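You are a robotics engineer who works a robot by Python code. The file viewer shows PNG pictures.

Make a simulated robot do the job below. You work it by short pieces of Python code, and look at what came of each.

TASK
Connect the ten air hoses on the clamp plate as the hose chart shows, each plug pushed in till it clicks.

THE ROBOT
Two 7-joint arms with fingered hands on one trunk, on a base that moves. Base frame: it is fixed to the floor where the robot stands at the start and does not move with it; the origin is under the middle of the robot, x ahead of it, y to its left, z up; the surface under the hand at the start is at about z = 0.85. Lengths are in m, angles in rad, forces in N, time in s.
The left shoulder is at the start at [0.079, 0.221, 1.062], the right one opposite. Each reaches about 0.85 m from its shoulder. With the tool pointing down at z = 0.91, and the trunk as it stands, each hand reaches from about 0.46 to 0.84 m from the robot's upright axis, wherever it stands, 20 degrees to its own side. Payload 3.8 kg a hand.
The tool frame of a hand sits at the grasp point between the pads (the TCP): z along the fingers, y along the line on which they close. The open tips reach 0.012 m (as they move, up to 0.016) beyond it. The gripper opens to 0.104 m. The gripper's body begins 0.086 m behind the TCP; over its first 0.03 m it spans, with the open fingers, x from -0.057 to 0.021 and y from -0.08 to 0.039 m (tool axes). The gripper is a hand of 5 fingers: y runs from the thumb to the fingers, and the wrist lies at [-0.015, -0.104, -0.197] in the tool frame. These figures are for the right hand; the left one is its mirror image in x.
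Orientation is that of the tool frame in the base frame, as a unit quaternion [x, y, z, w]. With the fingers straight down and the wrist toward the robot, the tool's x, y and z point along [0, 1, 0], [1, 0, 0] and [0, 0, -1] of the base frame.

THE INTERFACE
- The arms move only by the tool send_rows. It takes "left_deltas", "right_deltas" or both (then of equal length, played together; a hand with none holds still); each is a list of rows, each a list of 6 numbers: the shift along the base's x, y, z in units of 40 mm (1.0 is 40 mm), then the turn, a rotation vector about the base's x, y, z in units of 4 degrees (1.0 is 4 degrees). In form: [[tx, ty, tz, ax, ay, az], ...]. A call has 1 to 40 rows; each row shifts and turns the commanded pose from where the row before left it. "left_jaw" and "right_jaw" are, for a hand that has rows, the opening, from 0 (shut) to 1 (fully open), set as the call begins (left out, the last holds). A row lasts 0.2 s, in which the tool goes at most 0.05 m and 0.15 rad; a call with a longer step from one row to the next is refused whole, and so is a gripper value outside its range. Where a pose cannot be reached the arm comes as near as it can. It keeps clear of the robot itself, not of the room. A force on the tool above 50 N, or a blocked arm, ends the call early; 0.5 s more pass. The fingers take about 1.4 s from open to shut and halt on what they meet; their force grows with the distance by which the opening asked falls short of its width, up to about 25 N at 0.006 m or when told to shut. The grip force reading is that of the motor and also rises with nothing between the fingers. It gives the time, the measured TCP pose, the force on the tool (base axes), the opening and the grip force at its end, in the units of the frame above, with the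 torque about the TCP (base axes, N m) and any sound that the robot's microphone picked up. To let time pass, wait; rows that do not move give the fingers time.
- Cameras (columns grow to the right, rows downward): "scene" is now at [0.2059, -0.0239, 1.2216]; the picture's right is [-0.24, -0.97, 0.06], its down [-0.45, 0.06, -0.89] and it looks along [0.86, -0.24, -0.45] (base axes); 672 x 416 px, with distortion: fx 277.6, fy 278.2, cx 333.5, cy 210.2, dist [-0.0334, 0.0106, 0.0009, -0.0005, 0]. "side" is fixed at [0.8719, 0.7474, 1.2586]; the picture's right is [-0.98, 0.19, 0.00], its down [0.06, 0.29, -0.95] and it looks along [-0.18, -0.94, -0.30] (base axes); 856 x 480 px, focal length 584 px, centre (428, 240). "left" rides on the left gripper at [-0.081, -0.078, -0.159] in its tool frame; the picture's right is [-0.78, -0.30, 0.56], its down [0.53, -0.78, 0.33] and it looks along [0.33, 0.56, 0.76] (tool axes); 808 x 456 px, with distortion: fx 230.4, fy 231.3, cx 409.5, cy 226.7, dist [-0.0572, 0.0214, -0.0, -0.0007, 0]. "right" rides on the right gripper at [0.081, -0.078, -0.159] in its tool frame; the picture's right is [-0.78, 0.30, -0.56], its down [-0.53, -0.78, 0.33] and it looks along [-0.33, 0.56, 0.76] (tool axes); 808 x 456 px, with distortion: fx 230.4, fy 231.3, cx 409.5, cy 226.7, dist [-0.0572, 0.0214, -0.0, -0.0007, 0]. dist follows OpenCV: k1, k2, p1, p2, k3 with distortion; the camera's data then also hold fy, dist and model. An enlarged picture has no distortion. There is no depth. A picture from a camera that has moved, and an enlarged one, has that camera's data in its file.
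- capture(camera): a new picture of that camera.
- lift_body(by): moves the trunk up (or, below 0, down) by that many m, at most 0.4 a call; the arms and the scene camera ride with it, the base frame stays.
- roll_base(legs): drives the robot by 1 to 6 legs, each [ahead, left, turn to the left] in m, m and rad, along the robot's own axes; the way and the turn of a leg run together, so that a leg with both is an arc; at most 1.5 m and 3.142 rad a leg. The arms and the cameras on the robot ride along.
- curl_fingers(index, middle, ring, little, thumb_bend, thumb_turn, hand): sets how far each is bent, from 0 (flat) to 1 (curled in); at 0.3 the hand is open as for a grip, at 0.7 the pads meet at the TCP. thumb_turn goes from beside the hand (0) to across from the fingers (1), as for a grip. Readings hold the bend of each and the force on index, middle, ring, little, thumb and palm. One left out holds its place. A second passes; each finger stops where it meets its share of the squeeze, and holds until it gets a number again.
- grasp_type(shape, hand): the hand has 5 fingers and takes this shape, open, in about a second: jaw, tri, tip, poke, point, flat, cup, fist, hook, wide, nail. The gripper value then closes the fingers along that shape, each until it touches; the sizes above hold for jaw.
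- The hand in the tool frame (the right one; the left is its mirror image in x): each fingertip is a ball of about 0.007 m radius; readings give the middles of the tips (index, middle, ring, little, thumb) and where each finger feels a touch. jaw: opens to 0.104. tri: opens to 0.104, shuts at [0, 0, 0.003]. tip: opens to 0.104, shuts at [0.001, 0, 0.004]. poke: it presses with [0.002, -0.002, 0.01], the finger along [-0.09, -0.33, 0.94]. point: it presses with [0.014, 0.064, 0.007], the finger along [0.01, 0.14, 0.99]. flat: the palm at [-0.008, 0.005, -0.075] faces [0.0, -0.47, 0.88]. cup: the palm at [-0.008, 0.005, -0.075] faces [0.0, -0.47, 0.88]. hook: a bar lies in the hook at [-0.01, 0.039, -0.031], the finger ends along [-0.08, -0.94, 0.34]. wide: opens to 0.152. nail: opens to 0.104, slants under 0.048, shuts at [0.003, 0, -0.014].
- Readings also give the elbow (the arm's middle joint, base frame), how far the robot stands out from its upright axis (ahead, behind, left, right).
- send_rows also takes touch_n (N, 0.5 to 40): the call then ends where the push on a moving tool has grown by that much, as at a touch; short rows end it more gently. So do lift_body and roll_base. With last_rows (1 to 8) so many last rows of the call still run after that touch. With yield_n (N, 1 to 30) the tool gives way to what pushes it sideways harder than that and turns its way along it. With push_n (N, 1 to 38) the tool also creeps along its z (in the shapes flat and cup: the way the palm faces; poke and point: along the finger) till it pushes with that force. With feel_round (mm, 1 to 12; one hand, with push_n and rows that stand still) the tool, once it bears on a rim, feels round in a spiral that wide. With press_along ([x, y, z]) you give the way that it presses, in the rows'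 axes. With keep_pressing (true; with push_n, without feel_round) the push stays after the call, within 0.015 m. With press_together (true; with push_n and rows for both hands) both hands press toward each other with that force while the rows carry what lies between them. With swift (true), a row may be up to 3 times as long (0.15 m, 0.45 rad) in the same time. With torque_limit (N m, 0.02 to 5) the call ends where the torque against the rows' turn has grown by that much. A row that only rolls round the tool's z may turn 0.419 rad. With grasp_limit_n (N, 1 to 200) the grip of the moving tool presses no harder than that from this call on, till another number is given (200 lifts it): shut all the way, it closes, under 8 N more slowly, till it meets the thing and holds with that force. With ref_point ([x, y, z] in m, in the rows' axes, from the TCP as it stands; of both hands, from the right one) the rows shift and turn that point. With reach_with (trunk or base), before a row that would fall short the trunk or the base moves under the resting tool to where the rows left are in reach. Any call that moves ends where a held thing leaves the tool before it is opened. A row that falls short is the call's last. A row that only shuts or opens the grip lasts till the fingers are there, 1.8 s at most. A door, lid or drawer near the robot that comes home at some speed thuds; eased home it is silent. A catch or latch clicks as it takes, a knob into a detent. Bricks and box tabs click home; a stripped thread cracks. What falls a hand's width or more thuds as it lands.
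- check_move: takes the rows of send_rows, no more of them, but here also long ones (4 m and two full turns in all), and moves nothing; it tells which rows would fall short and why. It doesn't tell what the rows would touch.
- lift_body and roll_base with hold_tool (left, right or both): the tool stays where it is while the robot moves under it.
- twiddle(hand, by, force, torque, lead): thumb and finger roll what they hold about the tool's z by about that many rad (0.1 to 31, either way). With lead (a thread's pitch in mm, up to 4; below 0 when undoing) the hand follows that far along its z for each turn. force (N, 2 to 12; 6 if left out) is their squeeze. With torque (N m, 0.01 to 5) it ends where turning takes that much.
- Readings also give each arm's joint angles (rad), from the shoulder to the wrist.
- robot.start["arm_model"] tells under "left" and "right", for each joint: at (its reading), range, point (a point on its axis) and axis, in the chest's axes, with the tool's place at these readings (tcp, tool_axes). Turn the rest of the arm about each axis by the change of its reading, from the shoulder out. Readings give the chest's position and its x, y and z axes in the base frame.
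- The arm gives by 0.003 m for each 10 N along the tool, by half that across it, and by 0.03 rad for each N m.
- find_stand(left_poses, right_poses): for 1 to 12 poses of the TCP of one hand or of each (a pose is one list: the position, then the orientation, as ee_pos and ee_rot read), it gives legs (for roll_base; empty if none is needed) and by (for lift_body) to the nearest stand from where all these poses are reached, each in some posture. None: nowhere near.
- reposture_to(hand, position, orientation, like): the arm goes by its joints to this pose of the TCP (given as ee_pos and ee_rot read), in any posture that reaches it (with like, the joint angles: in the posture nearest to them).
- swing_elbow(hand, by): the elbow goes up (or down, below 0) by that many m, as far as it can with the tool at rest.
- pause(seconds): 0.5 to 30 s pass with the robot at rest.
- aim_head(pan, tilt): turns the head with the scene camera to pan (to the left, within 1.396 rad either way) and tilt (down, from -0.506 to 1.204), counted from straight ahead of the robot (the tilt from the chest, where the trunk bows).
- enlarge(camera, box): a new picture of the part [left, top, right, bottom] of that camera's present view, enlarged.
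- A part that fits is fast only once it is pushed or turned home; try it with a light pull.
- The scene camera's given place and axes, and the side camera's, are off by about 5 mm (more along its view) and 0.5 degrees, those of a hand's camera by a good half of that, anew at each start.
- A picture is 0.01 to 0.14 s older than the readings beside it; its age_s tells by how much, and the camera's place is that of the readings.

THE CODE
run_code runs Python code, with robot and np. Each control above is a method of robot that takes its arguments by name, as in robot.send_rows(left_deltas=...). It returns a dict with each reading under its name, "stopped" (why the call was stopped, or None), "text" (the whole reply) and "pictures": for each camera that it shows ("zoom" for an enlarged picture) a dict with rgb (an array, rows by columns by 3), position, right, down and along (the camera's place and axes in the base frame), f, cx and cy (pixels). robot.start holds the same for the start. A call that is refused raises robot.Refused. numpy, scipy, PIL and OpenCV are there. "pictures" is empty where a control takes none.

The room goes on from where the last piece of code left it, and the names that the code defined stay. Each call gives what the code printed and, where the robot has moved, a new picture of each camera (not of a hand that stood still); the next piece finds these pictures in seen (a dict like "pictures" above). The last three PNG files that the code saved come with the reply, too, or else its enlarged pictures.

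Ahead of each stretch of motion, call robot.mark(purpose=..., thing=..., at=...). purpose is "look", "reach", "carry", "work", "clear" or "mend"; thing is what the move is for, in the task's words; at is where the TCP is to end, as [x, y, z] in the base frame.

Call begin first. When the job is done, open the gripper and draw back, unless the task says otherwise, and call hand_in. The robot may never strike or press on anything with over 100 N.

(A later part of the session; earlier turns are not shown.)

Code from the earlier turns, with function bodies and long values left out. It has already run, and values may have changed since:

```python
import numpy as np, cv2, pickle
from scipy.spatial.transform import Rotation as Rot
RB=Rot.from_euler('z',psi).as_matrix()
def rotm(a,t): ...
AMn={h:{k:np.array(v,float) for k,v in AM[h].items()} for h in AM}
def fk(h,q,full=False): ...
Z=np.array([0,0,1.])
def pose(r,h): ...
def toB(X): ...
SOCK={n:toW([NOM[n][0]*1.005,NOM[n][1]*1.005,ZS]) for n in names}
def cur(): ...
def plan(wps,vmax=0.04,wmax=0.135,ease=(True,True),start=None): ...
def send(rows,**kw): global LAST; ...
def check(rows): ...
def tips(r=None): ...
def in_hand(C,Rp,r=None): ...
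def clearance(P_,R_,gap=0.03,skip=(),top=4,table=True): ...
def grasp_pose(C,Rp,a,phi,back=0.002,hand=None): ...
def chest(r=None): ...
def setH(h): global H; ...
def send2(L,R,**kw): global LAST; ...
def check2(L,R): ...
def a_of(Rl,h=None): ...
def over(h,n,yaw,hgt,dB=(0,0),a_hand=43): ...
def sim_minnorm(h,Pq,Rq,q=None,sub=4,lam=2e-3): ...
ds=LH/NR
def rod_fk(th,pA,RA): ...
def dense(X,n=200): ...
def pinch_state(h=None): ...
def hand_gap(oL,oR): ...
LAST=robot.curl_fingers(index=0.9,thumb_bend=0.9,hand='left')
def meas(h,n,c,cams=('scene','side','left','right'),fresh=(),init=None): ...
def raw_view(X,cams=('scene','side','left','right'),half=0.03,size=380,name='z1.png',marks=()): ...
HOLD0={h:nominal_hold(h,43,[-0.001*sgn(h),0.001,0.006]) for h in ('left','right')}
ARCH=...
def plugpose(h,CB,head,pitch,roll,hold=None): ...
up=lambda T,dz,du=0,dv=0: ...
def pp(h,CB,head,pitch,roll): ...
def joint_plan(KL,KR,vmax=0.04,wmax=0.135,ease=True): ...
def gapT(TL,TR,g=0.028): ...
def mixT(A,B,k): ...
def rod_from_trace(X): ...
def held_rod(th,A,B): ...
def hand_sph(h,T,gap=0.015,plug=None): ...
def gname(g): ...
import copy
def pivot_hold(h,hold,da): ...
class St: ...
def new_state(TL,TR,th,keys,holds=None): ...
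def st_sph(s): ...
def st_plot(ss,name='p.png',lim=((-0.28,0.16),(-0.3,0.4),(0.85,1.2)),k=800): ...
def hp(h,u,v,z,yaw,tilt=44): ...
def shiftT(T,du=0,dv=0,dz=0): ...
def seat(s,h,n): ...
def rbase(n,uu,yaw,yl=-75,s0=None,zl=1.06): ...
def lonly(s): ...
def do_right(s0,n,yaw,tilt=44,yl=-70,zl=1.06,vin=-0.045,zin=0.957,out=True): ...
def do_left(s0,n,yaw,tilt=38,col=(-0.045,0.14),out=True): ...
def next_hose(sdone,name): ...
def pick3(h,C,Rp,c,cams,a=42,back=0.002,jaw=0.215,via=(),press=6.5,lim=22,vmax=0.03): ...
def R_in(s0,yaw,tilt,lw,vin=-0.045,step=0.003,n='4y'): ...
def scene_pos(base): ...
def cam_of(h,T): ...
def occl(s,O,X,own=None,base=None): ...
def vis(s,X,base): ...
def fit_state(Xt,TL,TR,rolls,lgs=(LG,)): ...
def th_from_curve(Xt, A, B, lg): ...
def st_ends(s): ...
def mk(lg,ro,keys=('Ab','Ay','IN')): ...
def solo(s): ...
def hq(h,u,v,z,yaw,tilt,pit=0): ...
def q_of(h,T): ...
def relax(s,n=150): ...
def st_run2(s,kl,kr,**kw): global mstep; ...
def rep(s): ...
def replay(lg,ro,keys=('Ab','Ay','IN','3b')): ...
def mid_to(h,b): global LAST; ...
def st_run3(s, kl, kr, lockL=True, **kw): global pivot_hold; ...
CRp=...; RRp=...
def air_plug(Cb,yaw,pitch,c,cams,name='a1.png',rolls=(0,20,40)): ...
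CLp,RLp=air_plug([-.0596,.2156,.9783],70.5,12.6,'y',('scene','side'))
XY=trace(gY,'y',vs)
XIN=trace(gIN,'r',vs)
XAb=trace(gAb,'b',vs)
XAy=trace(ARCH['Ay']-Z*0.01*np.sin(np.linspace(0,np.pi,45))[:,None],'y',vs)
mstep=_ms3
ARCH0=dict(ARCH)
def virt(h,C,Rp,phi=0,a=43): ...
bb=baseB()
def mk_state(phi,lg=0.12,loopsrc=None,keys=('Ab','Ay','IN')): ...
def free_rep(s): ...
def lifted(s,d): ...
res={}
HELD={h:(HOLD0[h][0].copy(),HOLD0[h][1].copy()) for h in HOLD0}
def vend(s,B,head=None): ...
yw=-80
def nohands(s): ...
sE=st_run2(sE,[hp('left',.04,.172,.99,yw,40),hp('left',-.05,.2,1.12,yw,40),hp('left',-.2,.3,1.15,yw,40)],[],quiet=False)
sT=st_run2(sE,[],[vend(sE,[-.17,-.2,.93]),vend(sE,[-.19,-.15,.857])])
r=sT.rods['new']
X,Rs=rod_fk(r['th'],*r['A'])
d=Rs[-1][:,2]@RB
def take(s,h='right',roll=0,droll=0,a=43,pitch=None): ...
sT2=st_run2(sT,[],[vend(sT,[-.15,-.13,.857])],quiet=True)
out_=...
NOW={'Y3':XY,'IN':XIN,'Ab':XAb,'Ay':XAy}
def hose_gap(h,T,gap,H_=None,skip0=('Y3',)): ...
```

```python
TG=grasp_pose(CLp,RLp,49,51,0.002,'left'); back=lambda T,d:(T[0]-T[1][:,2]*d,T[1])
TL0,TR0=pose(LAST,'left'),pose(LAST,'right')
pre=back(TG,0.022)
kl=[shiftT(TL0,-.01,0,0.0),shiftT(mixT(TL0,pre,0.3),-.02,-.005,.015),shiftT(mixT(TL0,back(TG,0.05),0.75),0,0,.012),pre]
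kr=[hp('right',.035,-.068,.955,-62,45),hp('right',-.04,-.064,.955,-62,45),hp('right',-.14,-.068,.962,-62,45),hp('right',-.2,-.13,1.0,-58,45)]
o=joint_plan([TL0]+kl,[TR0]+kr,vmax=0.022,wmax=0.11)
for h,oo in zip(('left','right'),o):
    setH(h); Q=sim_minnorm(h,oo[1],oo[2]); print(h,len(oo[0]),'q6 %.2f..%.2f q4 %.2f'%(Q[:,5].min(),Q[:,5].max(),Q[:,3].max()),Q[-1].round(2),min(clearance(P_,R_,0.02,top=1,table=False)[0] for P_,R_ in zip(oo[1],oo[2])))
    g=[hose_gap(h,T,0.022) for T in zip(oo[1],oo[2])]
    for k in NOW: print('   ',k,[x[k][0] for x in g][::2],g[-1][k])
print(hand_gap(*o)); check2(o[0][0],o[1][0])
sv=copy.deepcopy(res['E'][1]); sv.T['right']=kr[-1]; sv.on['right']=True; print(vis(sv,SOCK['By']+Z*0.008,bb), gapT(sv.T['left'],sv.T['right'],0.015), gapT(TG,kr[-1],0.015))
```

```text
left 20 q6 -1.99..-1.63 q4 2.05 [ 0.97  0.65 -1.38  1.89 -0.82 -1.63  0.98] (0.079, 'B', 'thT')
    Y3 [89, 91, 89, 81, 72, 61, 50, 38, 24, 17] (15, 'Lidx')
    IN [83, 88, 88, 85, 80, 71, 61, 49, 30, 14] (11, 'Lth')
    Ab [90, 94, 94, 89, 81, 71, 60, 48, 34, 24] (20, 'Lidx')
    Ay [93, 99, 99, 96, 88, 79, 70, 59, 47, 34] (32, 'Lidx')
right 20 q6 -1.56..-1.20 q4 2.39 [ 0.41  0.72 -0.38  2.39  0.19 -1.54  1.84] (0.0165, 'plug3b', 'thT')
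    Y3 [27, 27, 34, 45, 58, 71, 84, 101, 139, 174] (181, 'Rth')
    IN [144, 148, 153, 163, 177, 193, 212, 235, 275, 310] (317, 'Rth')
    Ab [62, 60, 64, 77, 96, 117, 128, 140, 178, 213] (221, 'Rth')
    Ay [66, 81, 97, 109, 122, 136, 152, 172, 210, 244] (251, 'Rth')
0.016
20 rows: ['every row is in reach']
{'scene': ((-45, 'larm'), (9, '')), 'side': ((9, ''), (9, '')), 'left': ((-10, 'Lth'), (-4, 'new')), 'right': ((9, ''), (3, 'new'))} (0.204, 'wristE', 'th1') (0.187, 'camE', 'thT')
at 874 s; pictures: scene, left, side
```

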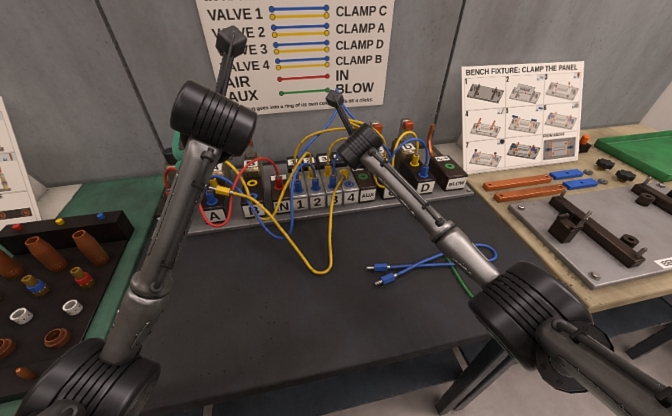

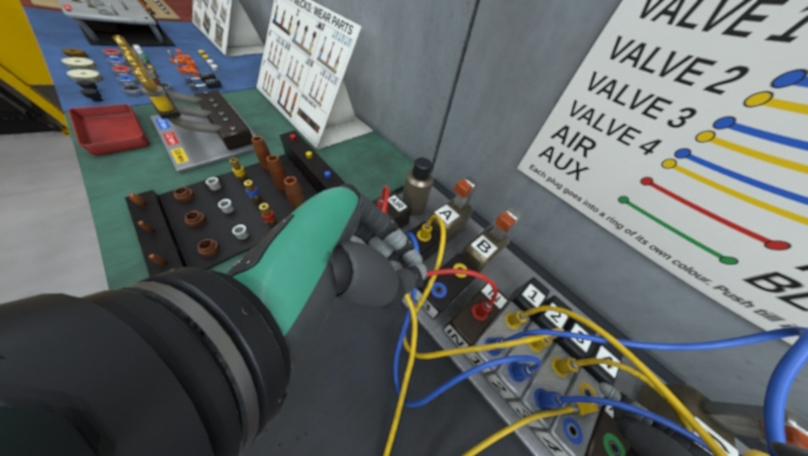

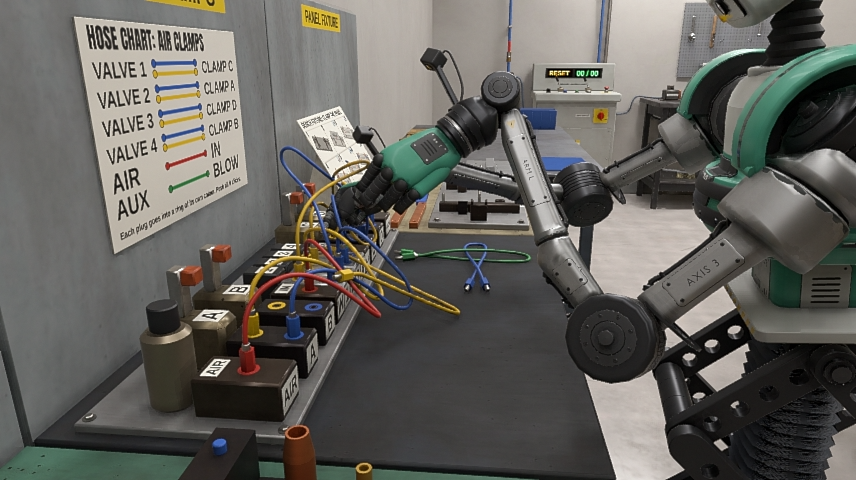

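```python
def elbows(h,Q):
    c_,C_=chest(); return np.array([toB(c_+C_@fk(h,q,True)[2][3]) for q in Q]),np.array([toB(c_+C_@fk(h,q,True)[2][5]) for q in Q])
kr=[hp('right',.035,-.068,.955,-62,45),hp('right',-.04,-.064,.955,-62,45),hp('right',-.135,-.07,.962,-62,45),hp('right',-.175,-.13,.995,-58,45)]
setH('right'); rR=plan(kr,vmax=0.022,wmax=0.11); setH('left'); rL=plan(kl,vmax=0.022,wmax=0.125)
lead=9; n=max(len(rR[0]),lead+len(rL[0])); print(len(rR[0]),len(rL[0]))
LL=[TL0]*lead+list(zip(rL[1],rL[2])); RR=list(zip(rR[1],rR[2])); RR+=[RR[-1]]*(n-len(RR)); LL+=[LL[-1]]*(n-len(LL))
print([gapT(a,b,0.02)[0] for a,b in zip(LL,RR)])
for h,oo in (('left',rL),('right',rR)):
    setH(h); Q=sim_minnorm(h,oo[1],oo[2]); e,w=elbows(h,Q); print(h,'q6 %.2f q4 %.2f'%(Q[:,5].min(),Q[:,3].max()),'elbow',e[[0,len(e)//2,-1]].round(3).tolist(),'wrist',w[-1].round(3))
print(toB(LAST['left_elbow']))
```

```text
15 17
[0.159, 0.16, 0.155, 0.15, 0.146, 0.143, 0.137, 0.131, 0.127, 0.126, 0.123, 0.125, 0.132, 0.124, 0.115, 0.104, 0.098, 0.1, 0.109, 0.114, 0.112, 0.115, 0.128, 0.148, 0.165, 0.173]
left q6 -1.99 q4 2.05 elbow [[-0.396, 0.329, 0.959], [-0.377, 0.393, 0.989], [-0.383, 0.449, 1.013]] wrist [-0.293  0.135  0.975]
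right q6 -1.55 q4 2.30 elbow [[-0.433, -0.172, 1.004], [-0.516, -0.227, 0.95], [-0.586, -0.297, 0.963]] wrist [-0.36  -0.122  1.126]
[-0.3927  0.3264  0.9608]
at 874 s; pictures: none, as the robot has not moved
```

```python
robot.mark(purpose='mend',thing='yellow hose valve 4 - clamp B: take its slipped plug again',at=[float(x) for x in TG[0]])
L=[[0]*6]*lead+rL[0]; R=rR[0]
if check2(L,R): send2(L+[[0]*6],R,left_jaw=0.215,right_jaw=0.12)
print(LAST['left_shape'],LAST['left_fingertips'],LAST['left_finger_gap'],toB(LAST['left_elbow']))
```

```text
26 rows: ['every row is in reach']
t 879.8 stop: None []
   L [-0.0788  0.2007  0.9824] F [-0.3  0.7  0.2] gap 0.0224 ff [0.0, 0.0, 0.0, 0.0, 0.0, 0.1] q [ 0.68  0.56 -1.06  1.89 -1.02 -1.44  0.86] elb [-0.43  0.44  0.96]
   R [-0.1763 -0.1317  0.9981] F [-0.2  0.  -0.7] gap 0.0134 ff [0.0, 0.0, 0.2, 0.0, 0.1, 0.0] q [ 0.49  0.72 -0.45  2.3   0.19 -1.49  1.85] elb [-0.59 -0.3   0.97]
tip [[0.0001, 0.0176, 0.0041], [0.0095, -0.0038, -0.0471], [0.0249, -0.0076, -0.0564], [0.0361, -0.0083, -0.0624], [0.0001, -0.019, 0.0032]] 0.0224 [-0.4259  0.438   0.9596]
at 880 s; pictures: scene, right, left, side
```

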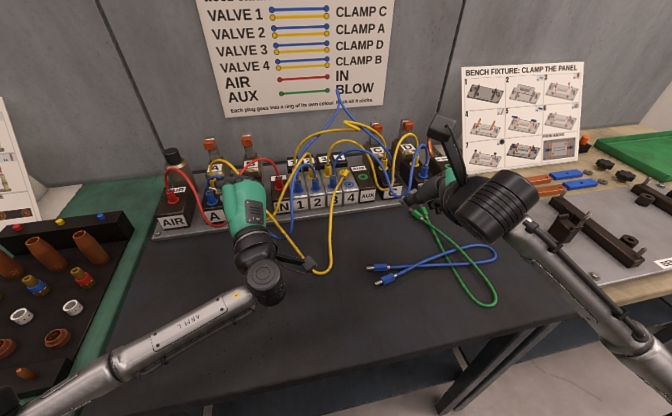

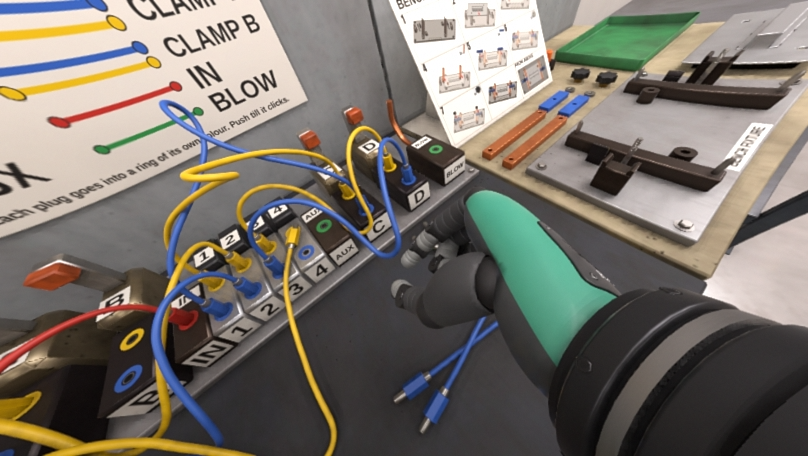

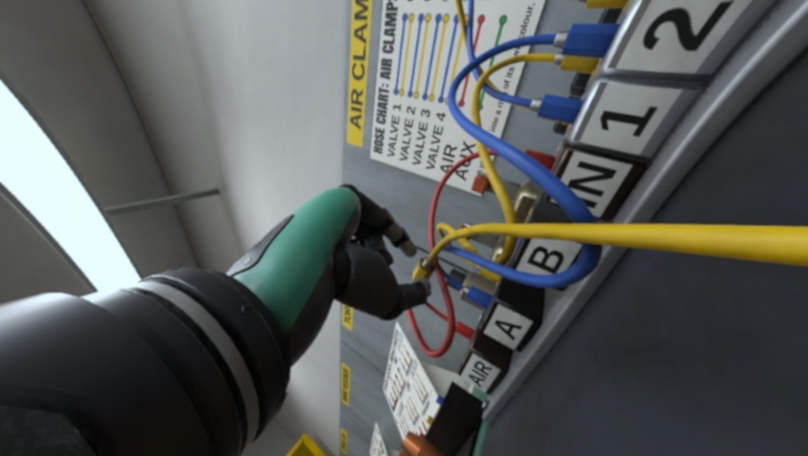

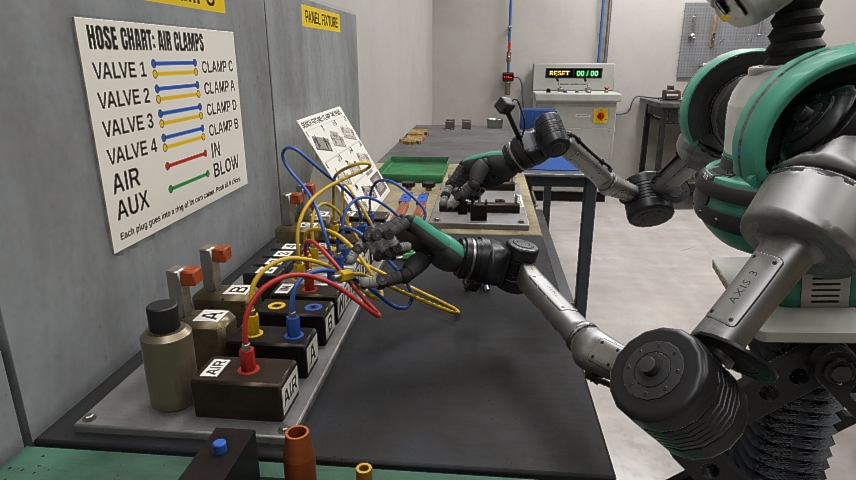

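```python
setH('left'); T_=toB(tips()); print(T_.round(4))
C2,R2=air_plug(toB(CLp),74.5,14.1,'y',('side','left','right'),rolls=(32,))
raw_view(CLp,cams=('side','left','right'),half=0.035,size=460,name='a2.png',marks=list(tips()))
print((cur()[0]-pre[0])@RB, np.degrees(Rot.from_matrix(cur()[1]@pre[1].T).magnitude()))
```

```text
[[-0.066   0.1969  0.9945]
 [-0.0869  0.2093  0.9671]]
   [-0.0588  0.2172  0.9791] yaw 75.0 pitch 14.2 roll 30.2 [54, 43] [ 0.1  0.6 -0.3 -0.4] 0.52
[-0.0002  0.0012 -0.0028] 0.31147708821826436
at 880 s; pictures: a1.png, a2.png
```

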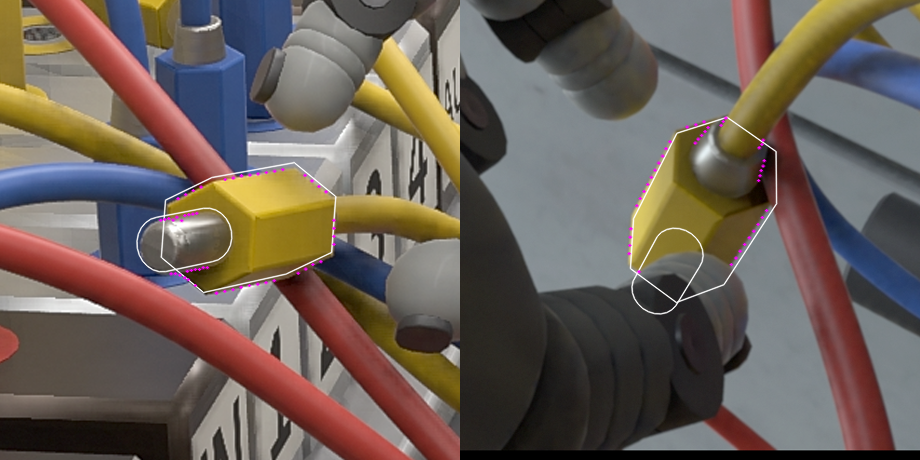

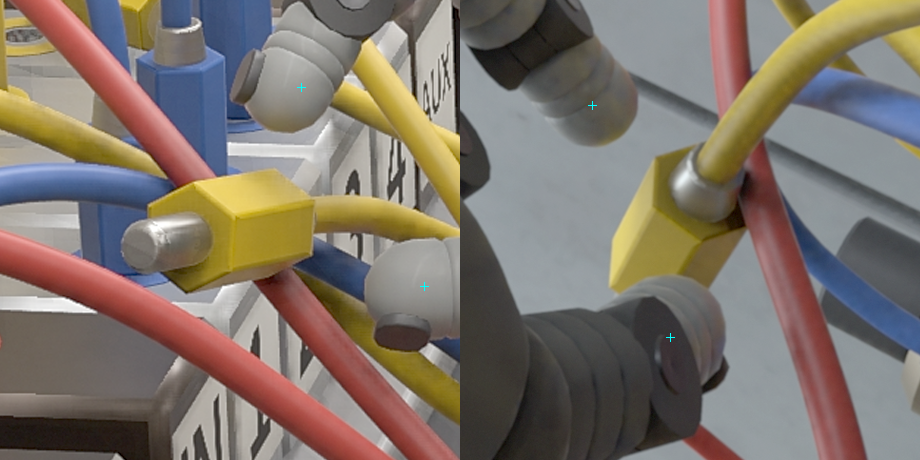

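```python
Cg=0.6*C2+0.4*CLp+RB@[-0.0005,0,0]; TG=grasp_pose(Cg,R2,49,52,0.002,'left')
setH('left'); rows=plan([TG],vmax=0.007)[0]; send(rows+[[0]*6]*2)
print((cur()[0]-TG[0])@RB)
raw_view(Cg,cams=('side','left'),half=0.03,size=520,name='a2.png',marks=list(tips()))
```

```text
t 881.2 stop: None | tcpB [-0.0632  0.2127  0.9814] F [ 0.  -0.  -0.3] gap 0.0224 ff [0.0, 0.0, 0.1, 0.0, 0.0, 0.0] q [ 0.68  0.57 -1.04  1.85 -1.01 -1.41  0.89] []
[-0.0008 -0.0003  0.0021]
at 881 s; pictures: scene, left, side, a2.png
```

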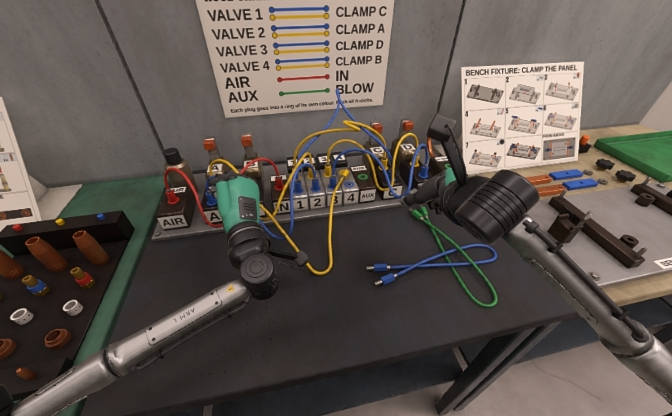

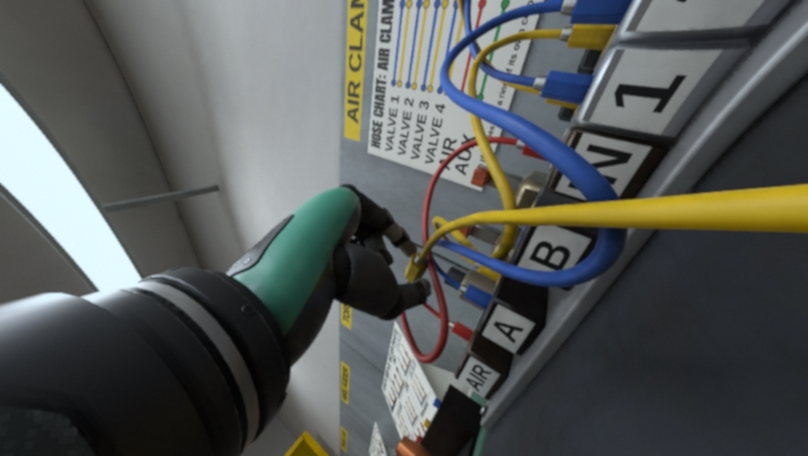

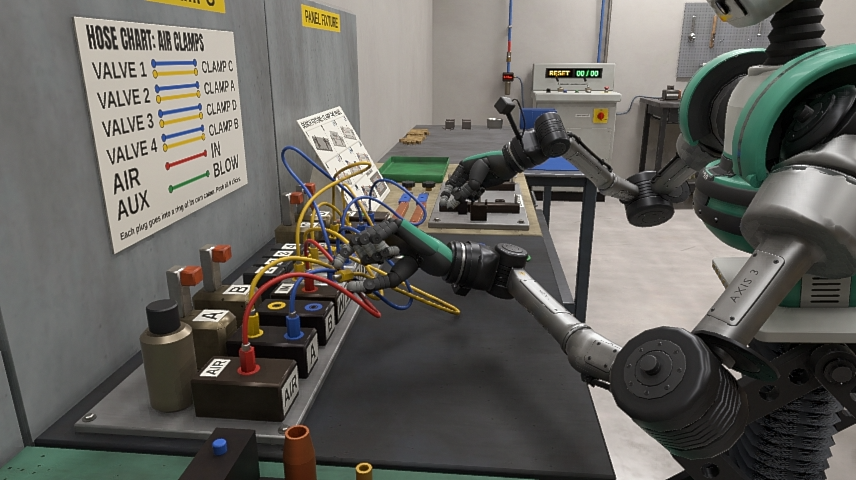

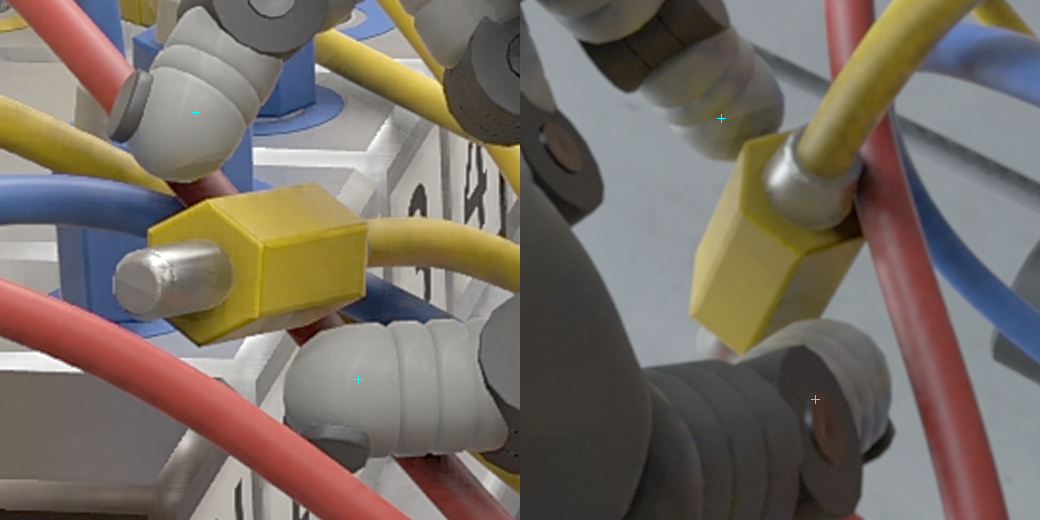

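```python
send([[0]*6]*7,jaw=0.0,grasp_limit_n=22); pinch_state(); print(LAST['left_touch'])
C3,R3=air_plug(toB(Cg),75,14.1,'y',('side','left'),rolls=(30,38))
HELD['left']=in_hand(C3,R3); print(HELD['left'][0].round(4),HELD['left'][1][:,2].round(3),a_of(HELD['left'][1],'left'))
raw_view(Cg,cams=('side','left'),half=0.03,size=520,name='a2.png')
```

```text
t 883.4 stop: None | tcpB [-0.0634  0.2127  0.9813] F [-0.  -0.  -0.1] gap 0.0077 ff [20.7, 0.1, 0.1, 0.0, 20.7, 0.1] q [ 0.68  0.57 -1.04  1.85 -1.01 -1.41  0.89] []
   left pinch: tips dx -0.0017 dy 0.0226 dz 0.0011 force 20.7 20.7
[[-0.0006, 0.0076, 0.004], None, None, None, [0.0004, -0.0084, 0.0032]]
   [-0.0587  0.2154  0.9786] yaw 76.0 pitch 13.9 roll 40.2 [44, 35] [-0.   0.8 -0.5 -0.5] 0.67
   [-0.0587  0.2154  0.9786] yaw 76.0 pitch 13.9 roll 40.1 [44, 35] [-0.   0.8 -0.5 -0.5] 0.67
[-0.0011 -0.0004  0.0059] [ 0.764 -0.014  0.645] 49.85001863184974
at 883 s; pictures: scene, left, side, a1.png, a2.png
```

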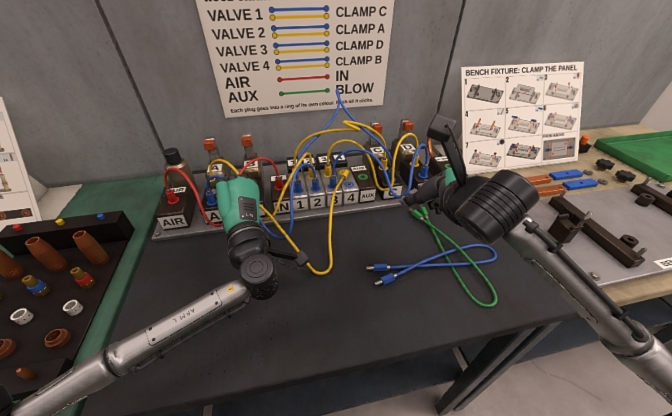

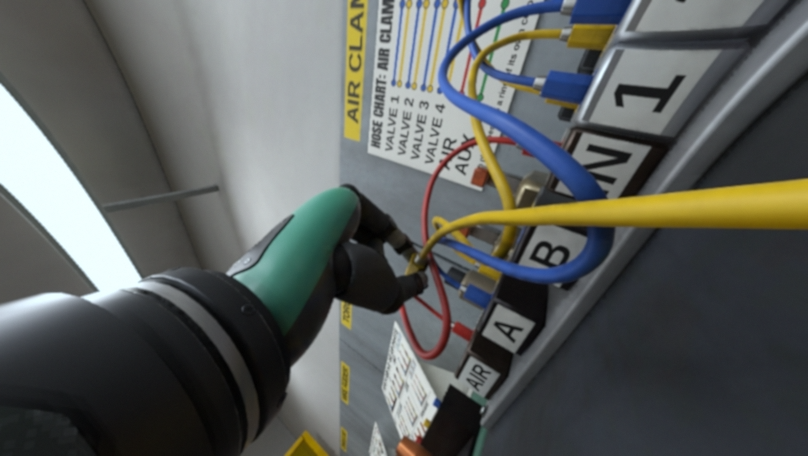

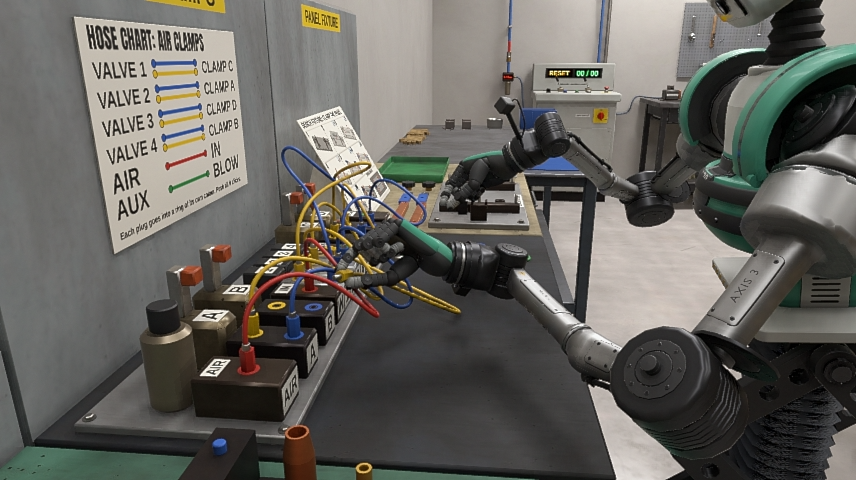

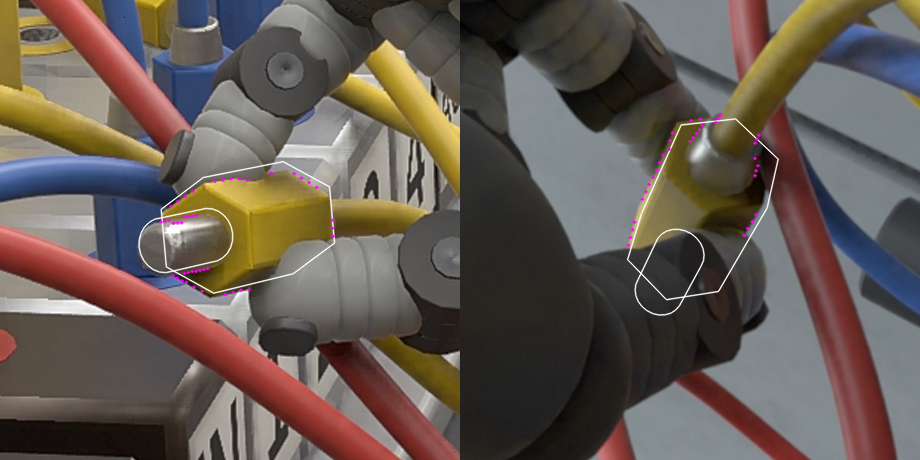

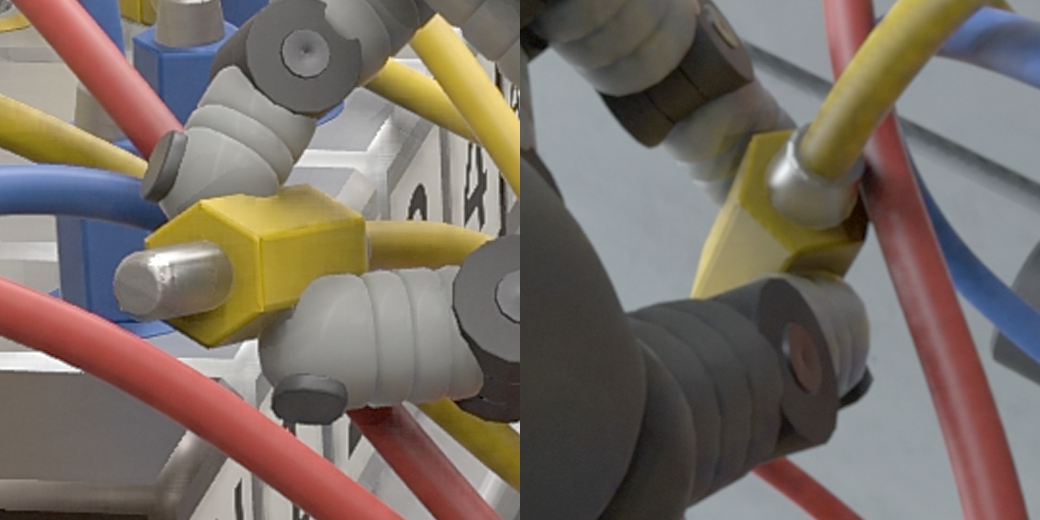

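```python
CLp,RLp=C3,R3
def mk_now(lg=0.12):
    TRv,hr=virt('right',CRp,RRp,0,43); hr=(hr[0],HOLD0['right'][1].copy())
    s=new_state(pose(LAST,'left'),pose(LAST,'right'),None,[],{'left':HELD['left'],'right':hr}); s.fix['right']=(TRv,hr)
    for k,X in (('Ab',XAb),('Ay',XAy),('IN',XIN)):
        r=rod_from_trace(X); r0=rod_from_trace(ARCH0[k]); r['rest']=0.5*r['th']+0.5*r0['th']; s.rods[k]=r
    s.roll=(0,0); th,tw=th_from_curve(XY,*st_ends(s),lg); s.roll=tuple(-tw); A2,B2=st_ends(s); th,tw=th_from_curve(XY,A2,B2,lg)
    s.rods['new']=held_rod(th,A2,B2); s.rods['new']['w']=ds/lg**3; s.rods['new']['ball']=True
    for i in range(40): mstep(s.rods,st_sph(s),its=3,maxd=0.003)
    return s
sN=mk_now(); out_=[]
for nm,yw,hv in (('a',-80,(-.01,.17,1.05)),('b',-80,(-.01,.12,1.07)),('c',-72,(.0,.15,1.06))):
    keys=[pp('left',[-.072,.208,1.02],76,-10,72),pp('left',[-.06,.18,1.05],78,38,86),hp('left',*hv,yw,46)]
    print(nm); a=st_run2(sN,keys,[],my0=14); free_rep(a)
    b=st_run2(a,[hp('left',.045,.168,1.02,yw,46),hp('left',.055,.172,.952,yw,46)],[],my0=14); free_rep(b); res[nm]=(a,b); out_+=[b]; print('   ',vis(b,SOCK['By']+Z*0.008,bb))
st_plot(out_+[nohands(s) for s in out_],'a1.png')
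```

```text
a
   L my [0, 0, -1, -1, -2, -4, -6, -7, -10, -13, -16] end m [-17, -14, 20] a 43
   n 101 max {'IN-new': (52, 0), 'Ab-IN': (42, 0), 'Ab-new': (49, 5), 'new-Lth': (61, 108)}
   end {'new-Lth': 61} shift {'Ab': 0.06, 'Ay': 0.01, 'IN': 0.05}
      U [-0.163  0.114  0.964] F at free end [ 21. -20. -41.] top 1.098
   L my [-14, -13, -13, -13, -12, -13, -12, -12, -12, -12, -12, -12] end m [-16, -12, 18] a 43
   n 39 max {'Ab-new': (58, 31), 'Ab-IN': (101, 38), 'new-Lth': (231, 37), 'Ay-Llit': (458, 35), 'Ay-Lring': (158, 29), 'Ab-Llit': (128, 37), 'IN-Lth': (71, 38), 'IN-LpalmL': (242, 38), 'IN-new': (65, 46), 'Ab-LpalmL': (95, 45)}
   end {'Ab-new': 48, 'Ab-IN': 89, 'IN-new': 65, 'Ay-Llit': 212, 'new-Lth': 188, 'IN-LpalmL': 204, 'Ab-Llit': 60, 'Ab-LpalmL': 47, 'IN-Lth': 43} shift {'Ab': 0.02, 'Ay': 0.05, 'IN': 0.02}
      U [-0.128  0.141  0.91 ] F at free end [ 54. -68. -40.] top 1.006
    {'scene': ((-27, 'larm'), (3, 'IN')), 'side': ((9, ''), (9, '')), 'left': ((-11, 'Lth'), (-3, 'new')), 'right': ((9, ''), (9, ''))}
b
   L my [0, 0, -1, -1, -3, -5, -7, -10, -13, -16] end m [-15, -14, 20] a 43
   n 102 max {'IN-new': (52, 0), 'Ab-IN': (42, 0), 'Ab-new': (49, 5), 'new-Lth': (69, 109)}
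   end {'new-Lth': 69} shift {'Ab': 0.06, 'Ay': 0.01, 'IN': 0.05}
      U [-0.183  0.057  1.009] F at free end [ 37. -20. -50.] top 1.120
   L my [-14, -14, -13, -13, -13, -13, -13, -13, -13, -14, -13] end m [-16, -13, 18] a 43
   n 46 max {'Ab-IN': (102, 45), 'new-Lth': (221, 50), 'Ab-new': (59, 40), 'Ay-Lring': (171, 37), 'Ay-Llit': (446, 42), 'Ab-Llit': (121, 44), 'IN-Lth': (77, 45), 'IN-LpalmL': (241, 44), 'IN-new': (77, 53), 'Ab-LpalmL': (94, 50)}
   end {'Ab-new': 57, 'Ab-IN': 89, 'IN-new': 77, 'Ay-Llit': 210, 'new-Lth': 181, 'IN-LpalmL': 199, 'Ab-LpalmL': 44, 'Ab-Llit': 62, 'IN-Lth': 37} shift {'Ab': 0.02, 'Ay': 0.05, 'IN': 0.02}
      U [-0.128  0.141  0.91 ] F at free end [ 49. -65. -39.] top 1.006
    {'scene': ((-27, 'larm'), (3, 'IN')), 'side': ((9, ''), (9, '')), 'left': ((-11, 'Lth'), (-3, 'new')), 'right': ((9, ''), (9, ''))}
c
   L my [0, 0, -1, -1, -2, -4, -6, -7, -9, -11, -14] end m [-15, -16, 21] a 45
   n 101 max {'IN-new': (52, 0), 'Ab-IN': (42, 0), 'Ab-new': (49, 5)}
   end {} shift {'Ab': 0.06, 'Ay': 0.01, 'IN': 0.05}
      U [-0.163  0.108  0.979] F at free end [ 20. -19. -42.] top 1.109
   L my [-16, -14, -14, -14, -14, -14, -14, -13, -13, -13, -13, -13] end m [-15, -13, 17] a 43
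   n 39 max {'new-Lth': (138, 34), 'Ab-new': (62, 34), 'Ay-Lring': (123, 30), 'Ab-Llit': (157, 33), 'IN-Lth': (85, 39), 'Ay-Lmid': (411, 46), 'Ay-Lidx': (455, 39), 'IN-LpalmL': (88, 35), 'IN-new': (80, 38), 'Ab-LpalmL': (242, 41)}
   end {'Ab-IN': 28, 'Ab-new': 55, 'IN-new': 71, 'Ay-Lidx': 454, 'Ay-Lmid': 411, 'Ab-LpalmL': 241, 'new-Lth': 115, 'IN-Lth': 71, 'IN-LpalmL': 70} shift {'Ab': 0.02, 'Ay': 0.06, 'IN': 0.02}
      U [-0.136  0.138  0.916] F at free end [ 40. -58. -41.] top 1.008
    {'scene': ((-27, 'larm'), (6, 'Ay')), 'side': ((9, ''), (9, '')), 'left': ((-11, 'Lth'), (-4, 'new')), 'right': ((9, ''), (9, ''))}
at 883 s; pictures: a1.png
```

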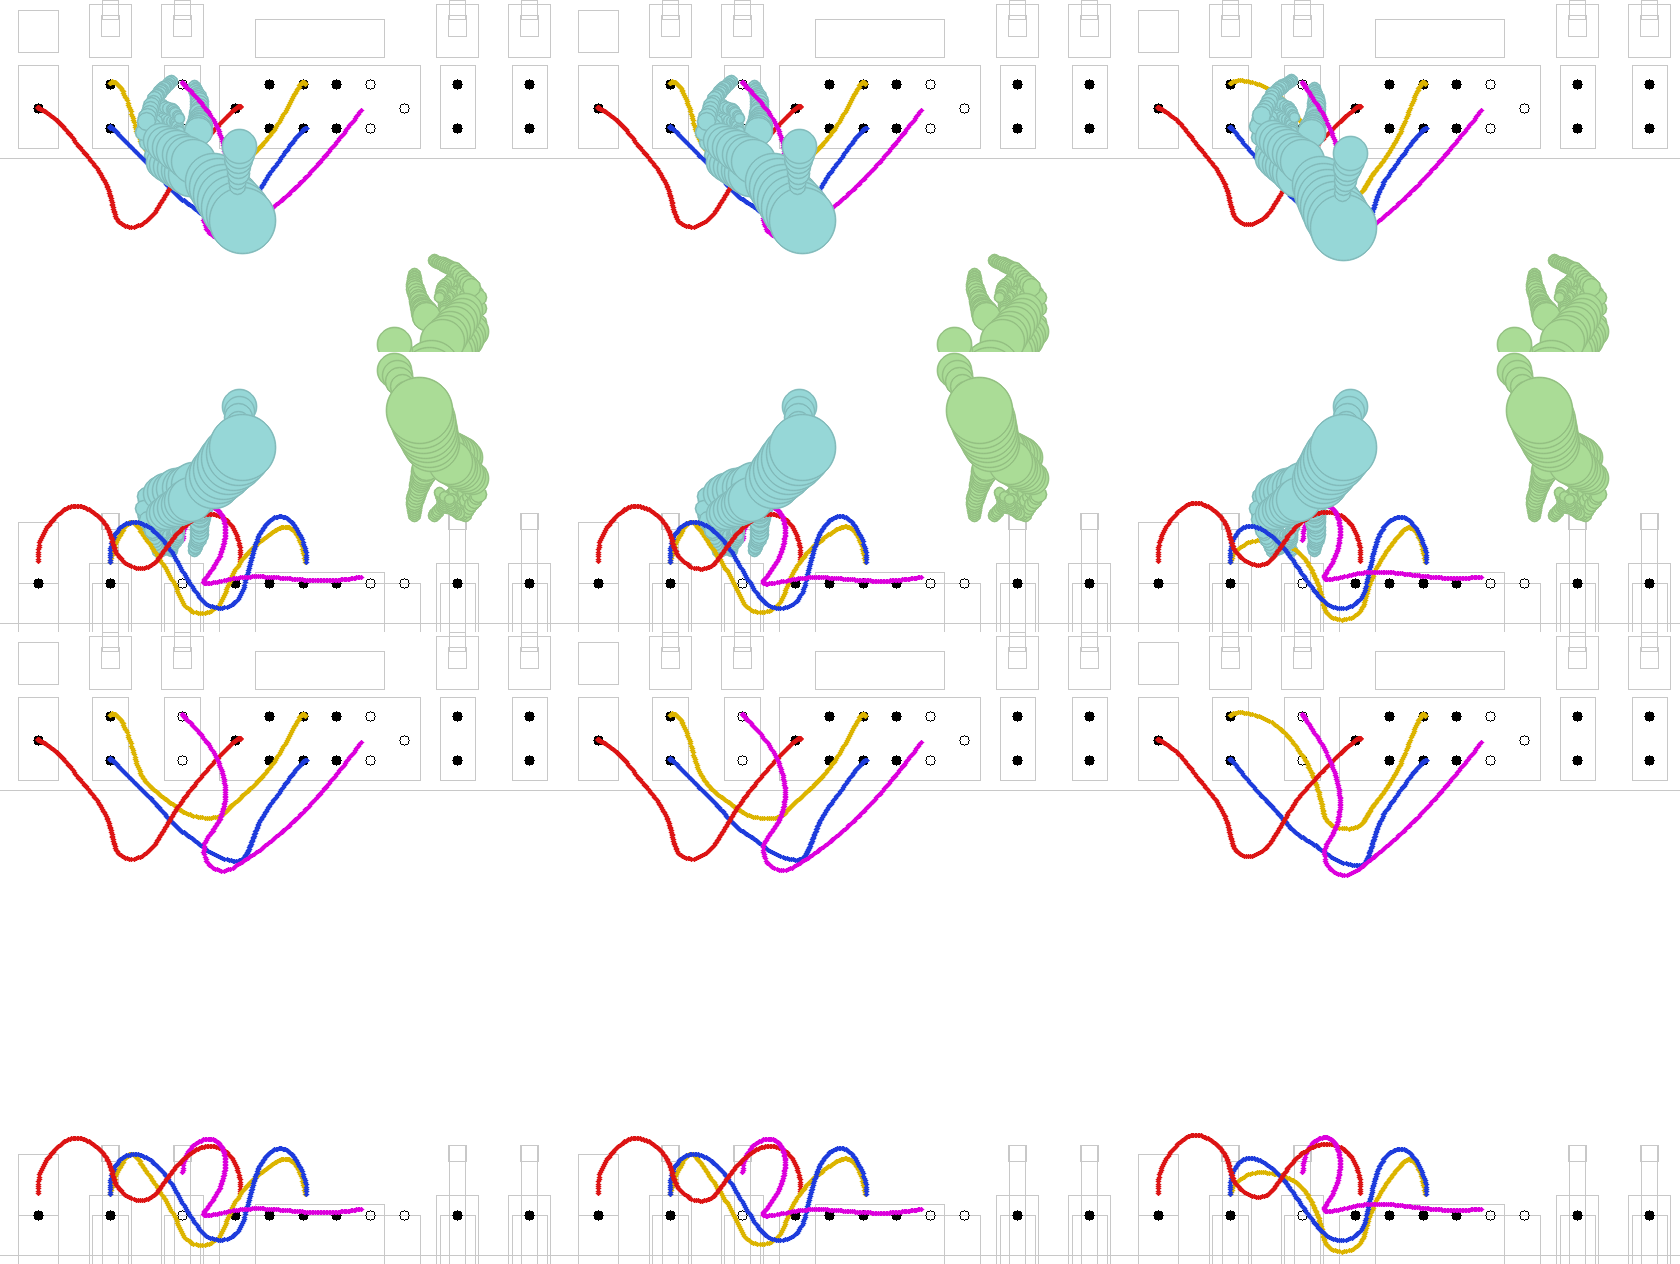

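```python
yw=-83
keys=[pp('left',[-.072,.208,1.025],76,-10,68),pp('left',[-.055,.185,1.065],78,38,86),hp('left',.0,.172,1.078,yw,47),hp('left',.045,.17,1.06,yw,47)]
setH('left'); rL=plan(keys,vmax=0.025,wmax=0.12); Q=sim_minnorm('left',rL[1],rL[2]); e,w=elbows('left',Q)
print(len(rL[0]),Q[::3].round(2),e[::3].round(3)); print(min(gapT(T,pose(LAST,'right'),0.015) for T in zip(rL[1],rL[2])))
r2=plan([hp('left',.055,.172,.93,yw,44)],start=keys[-1]); Q2=sim_minnorm('left',r2[1],r2[2],q=Q[-1]); print(Q2[-1].round(2),elbows('left',Q2)[0][-1].round(3),clearance(r2[1][-1],r2[2][-1],0.015))
check(rL[0]); print(AMn['left']['range'].round(2).tolist())
```

```text
22 [[ 0.68  0.59 -1.04  1.87 -1.04 -1.41  0.93]
 [ 0.68  0.57 -1.04  1.88 -1.21 -1.45  1.15]
 [ 0.69  0.42 -0.95  1.84 -1.19 -1.56  1.32]
 [ 0.72  0.27 -0.85  1.78 -1.15 -1.65  1.5 ]
 [ 0.76  0.11 -0.72  1.72 -1.05 -1.72  1.63]
 [ 0.84 -0.04 -0.54  1.61 -0.92 -1.77  1.74]
 [ 0.94 -0.16 -0.34  1.51 -0.79 -1.79  1.86]
 [ 1.02 -0.17 -0.3   1.28 -0.76 -1.67  1.95]] [[-0.428  0.444  0.965]
 [-0.427  0.439  0.963]
 [-0.42   0.399  0.953]
 [-0.412  0.355  0.949]
 [-0.404  0.31   0.955]
 [-0.392  0.268  0.974]
 [-0.381  0.237  1.   ]
 [-0.367  0.234  1.021]]
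(0.106, 'wristE', 'camE')
[ 0.89 -0.15 -0.31  1.11 -0.76 -1.49  2.12] [-0.387  0.243  0.989] [(0.0114, 'B', 'idxT'), (0.0234, 'bodyB', 'idxT'), (0.0253, 'plugIN', 'th1'), (0.0285, 'valves', 'thT')]
22 rows: every row is in reach
left fingertips at the last pose, as now bent (base frame): [[0.937, -0.059, 1.06], [0.885, -0.051, 1.096], [0.868, -0.047, 1.089], [0.858, -0.043, 1.083], [0.927, -0.08, 1.06]]
[[-1.15, 2.97], [-0.4, 2.57], [-2.57, 2.57], [0.03, 2.51], [-2.86, 2.86], [-2.01, 2.01], [-3.0, 3.0]]
at 883 s; pictures: scene, side
```

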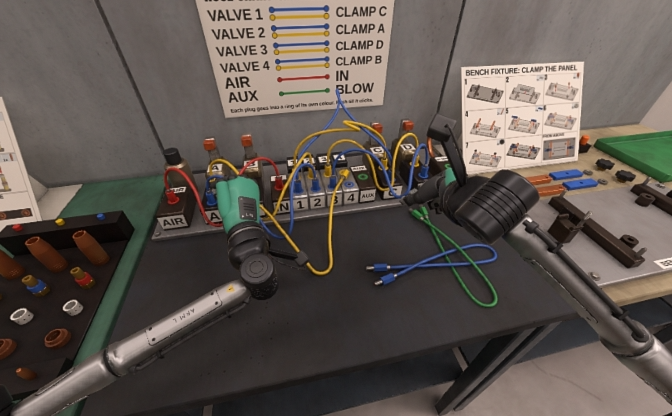

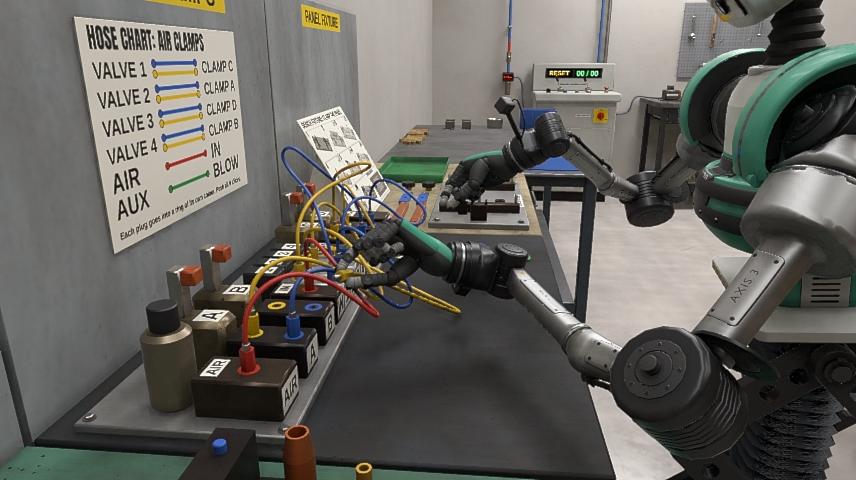

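```python
robot.mark(purpose='carry',thing='yellow hose plug to clamp B',at=[float(x) for x in over('left','By',yw,0.012,a_hand=47)[0]])
setH('left'); send(rL[0]+[[0]*6],jaw=0.0,grasp_limit_n=22); pinch_state()
P_,R_=cur(); raw_view(P_,cams=('side','left','right'),half=0.045,size=460,name='a2.png')
```

```text
t 888.2 stop: None | tcpB [0.0432 0.1699 1.0611] F [ 0.4 -0.5  0.3] gap 0.0059 ff [21.9, 0.0, 0.1, 0.0, 22.2, 0.1] q [ 1.09 -0.02 -0.49  1.27 -0.53 -1.76  2.07] []
   left pinch: tips dx -0.0001 dy 0.0220 dz 0.0014 force 21.9 22.2
at 890 s; pictures: scene, left, side, a2.png
```

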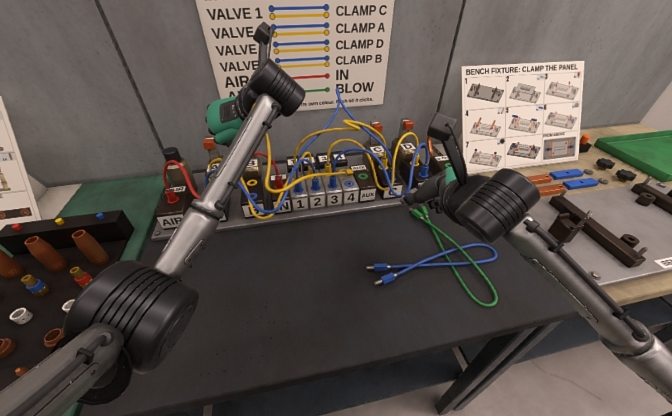

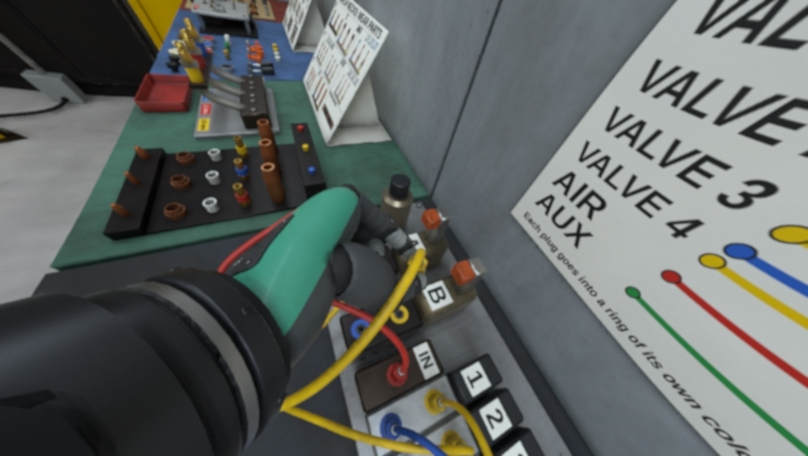

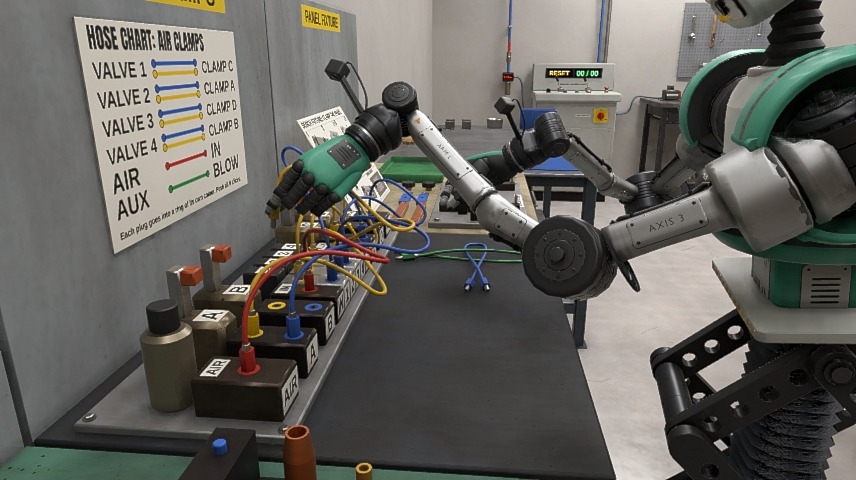

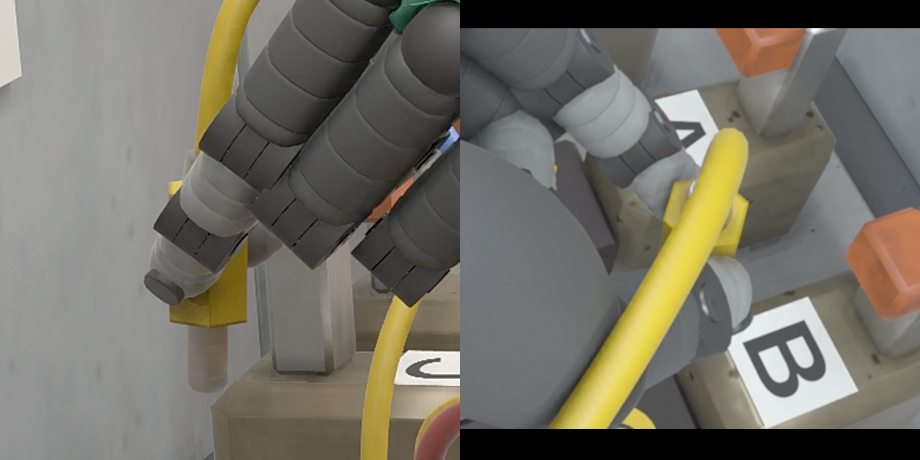

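```python
setH('left'); HELD['left']=pivot_hold('left',HELD['left'],-3)
Tv=over('left','By',yw,0.012,a_hand=47); rows=plan([up(Tv,0.05),Tv],vmax=0.02)[0]; send(rows+[[0]*6],jaw=0.0,grasp_limit_n=22,touch_n=None) if False else send(rows+[[0]*6],jaw=0.0,grasp_limit_n=22); pinch_state()
Ch,Rh,off=meas('left','By','y',cams=('scene','side','left','right'))
raw_view(SOCK['By']+Z*0.02,cams=('scene','side','left','right'),half=0.04,size=400,name='a2.png',marks=[SOCK['By']])
```

```text
t 894.3 stop: stopped in row 2 (left hand): the held thing left the tool; the commanded pose is now the measured one | tcpB [0.0422 0.17   1.0615] F [-1.5  0.2  0.4] gap 0.0041 ff [0.0, 0.0, 0.1, 0.1, 0.0, 0.1] q [ 1.09 -0.03 -0.49  1.28 -0.53 -1.76  2.06] []
   left pinch: tips dx -0.0084 dy -0.0295 dz -0.0023 force 0.0 0.0
held: Cl [ 0.0015 -0.0038 -0.0062] a -76.9 side -1.4 axisB [-0.5037  0.0309 -0.8633] tipB [0.0221 0.1678 1.0405] grip at -0.0030 [11, 8, 4] [ 0.2 -0.  -0.1  0.  -0.2 -0.2] 0.76
  off [-0.0329 -0.0042  0.1297] tilt 30.3
at 895 s; pictures: scene, left, side, left.png, a2.png
```

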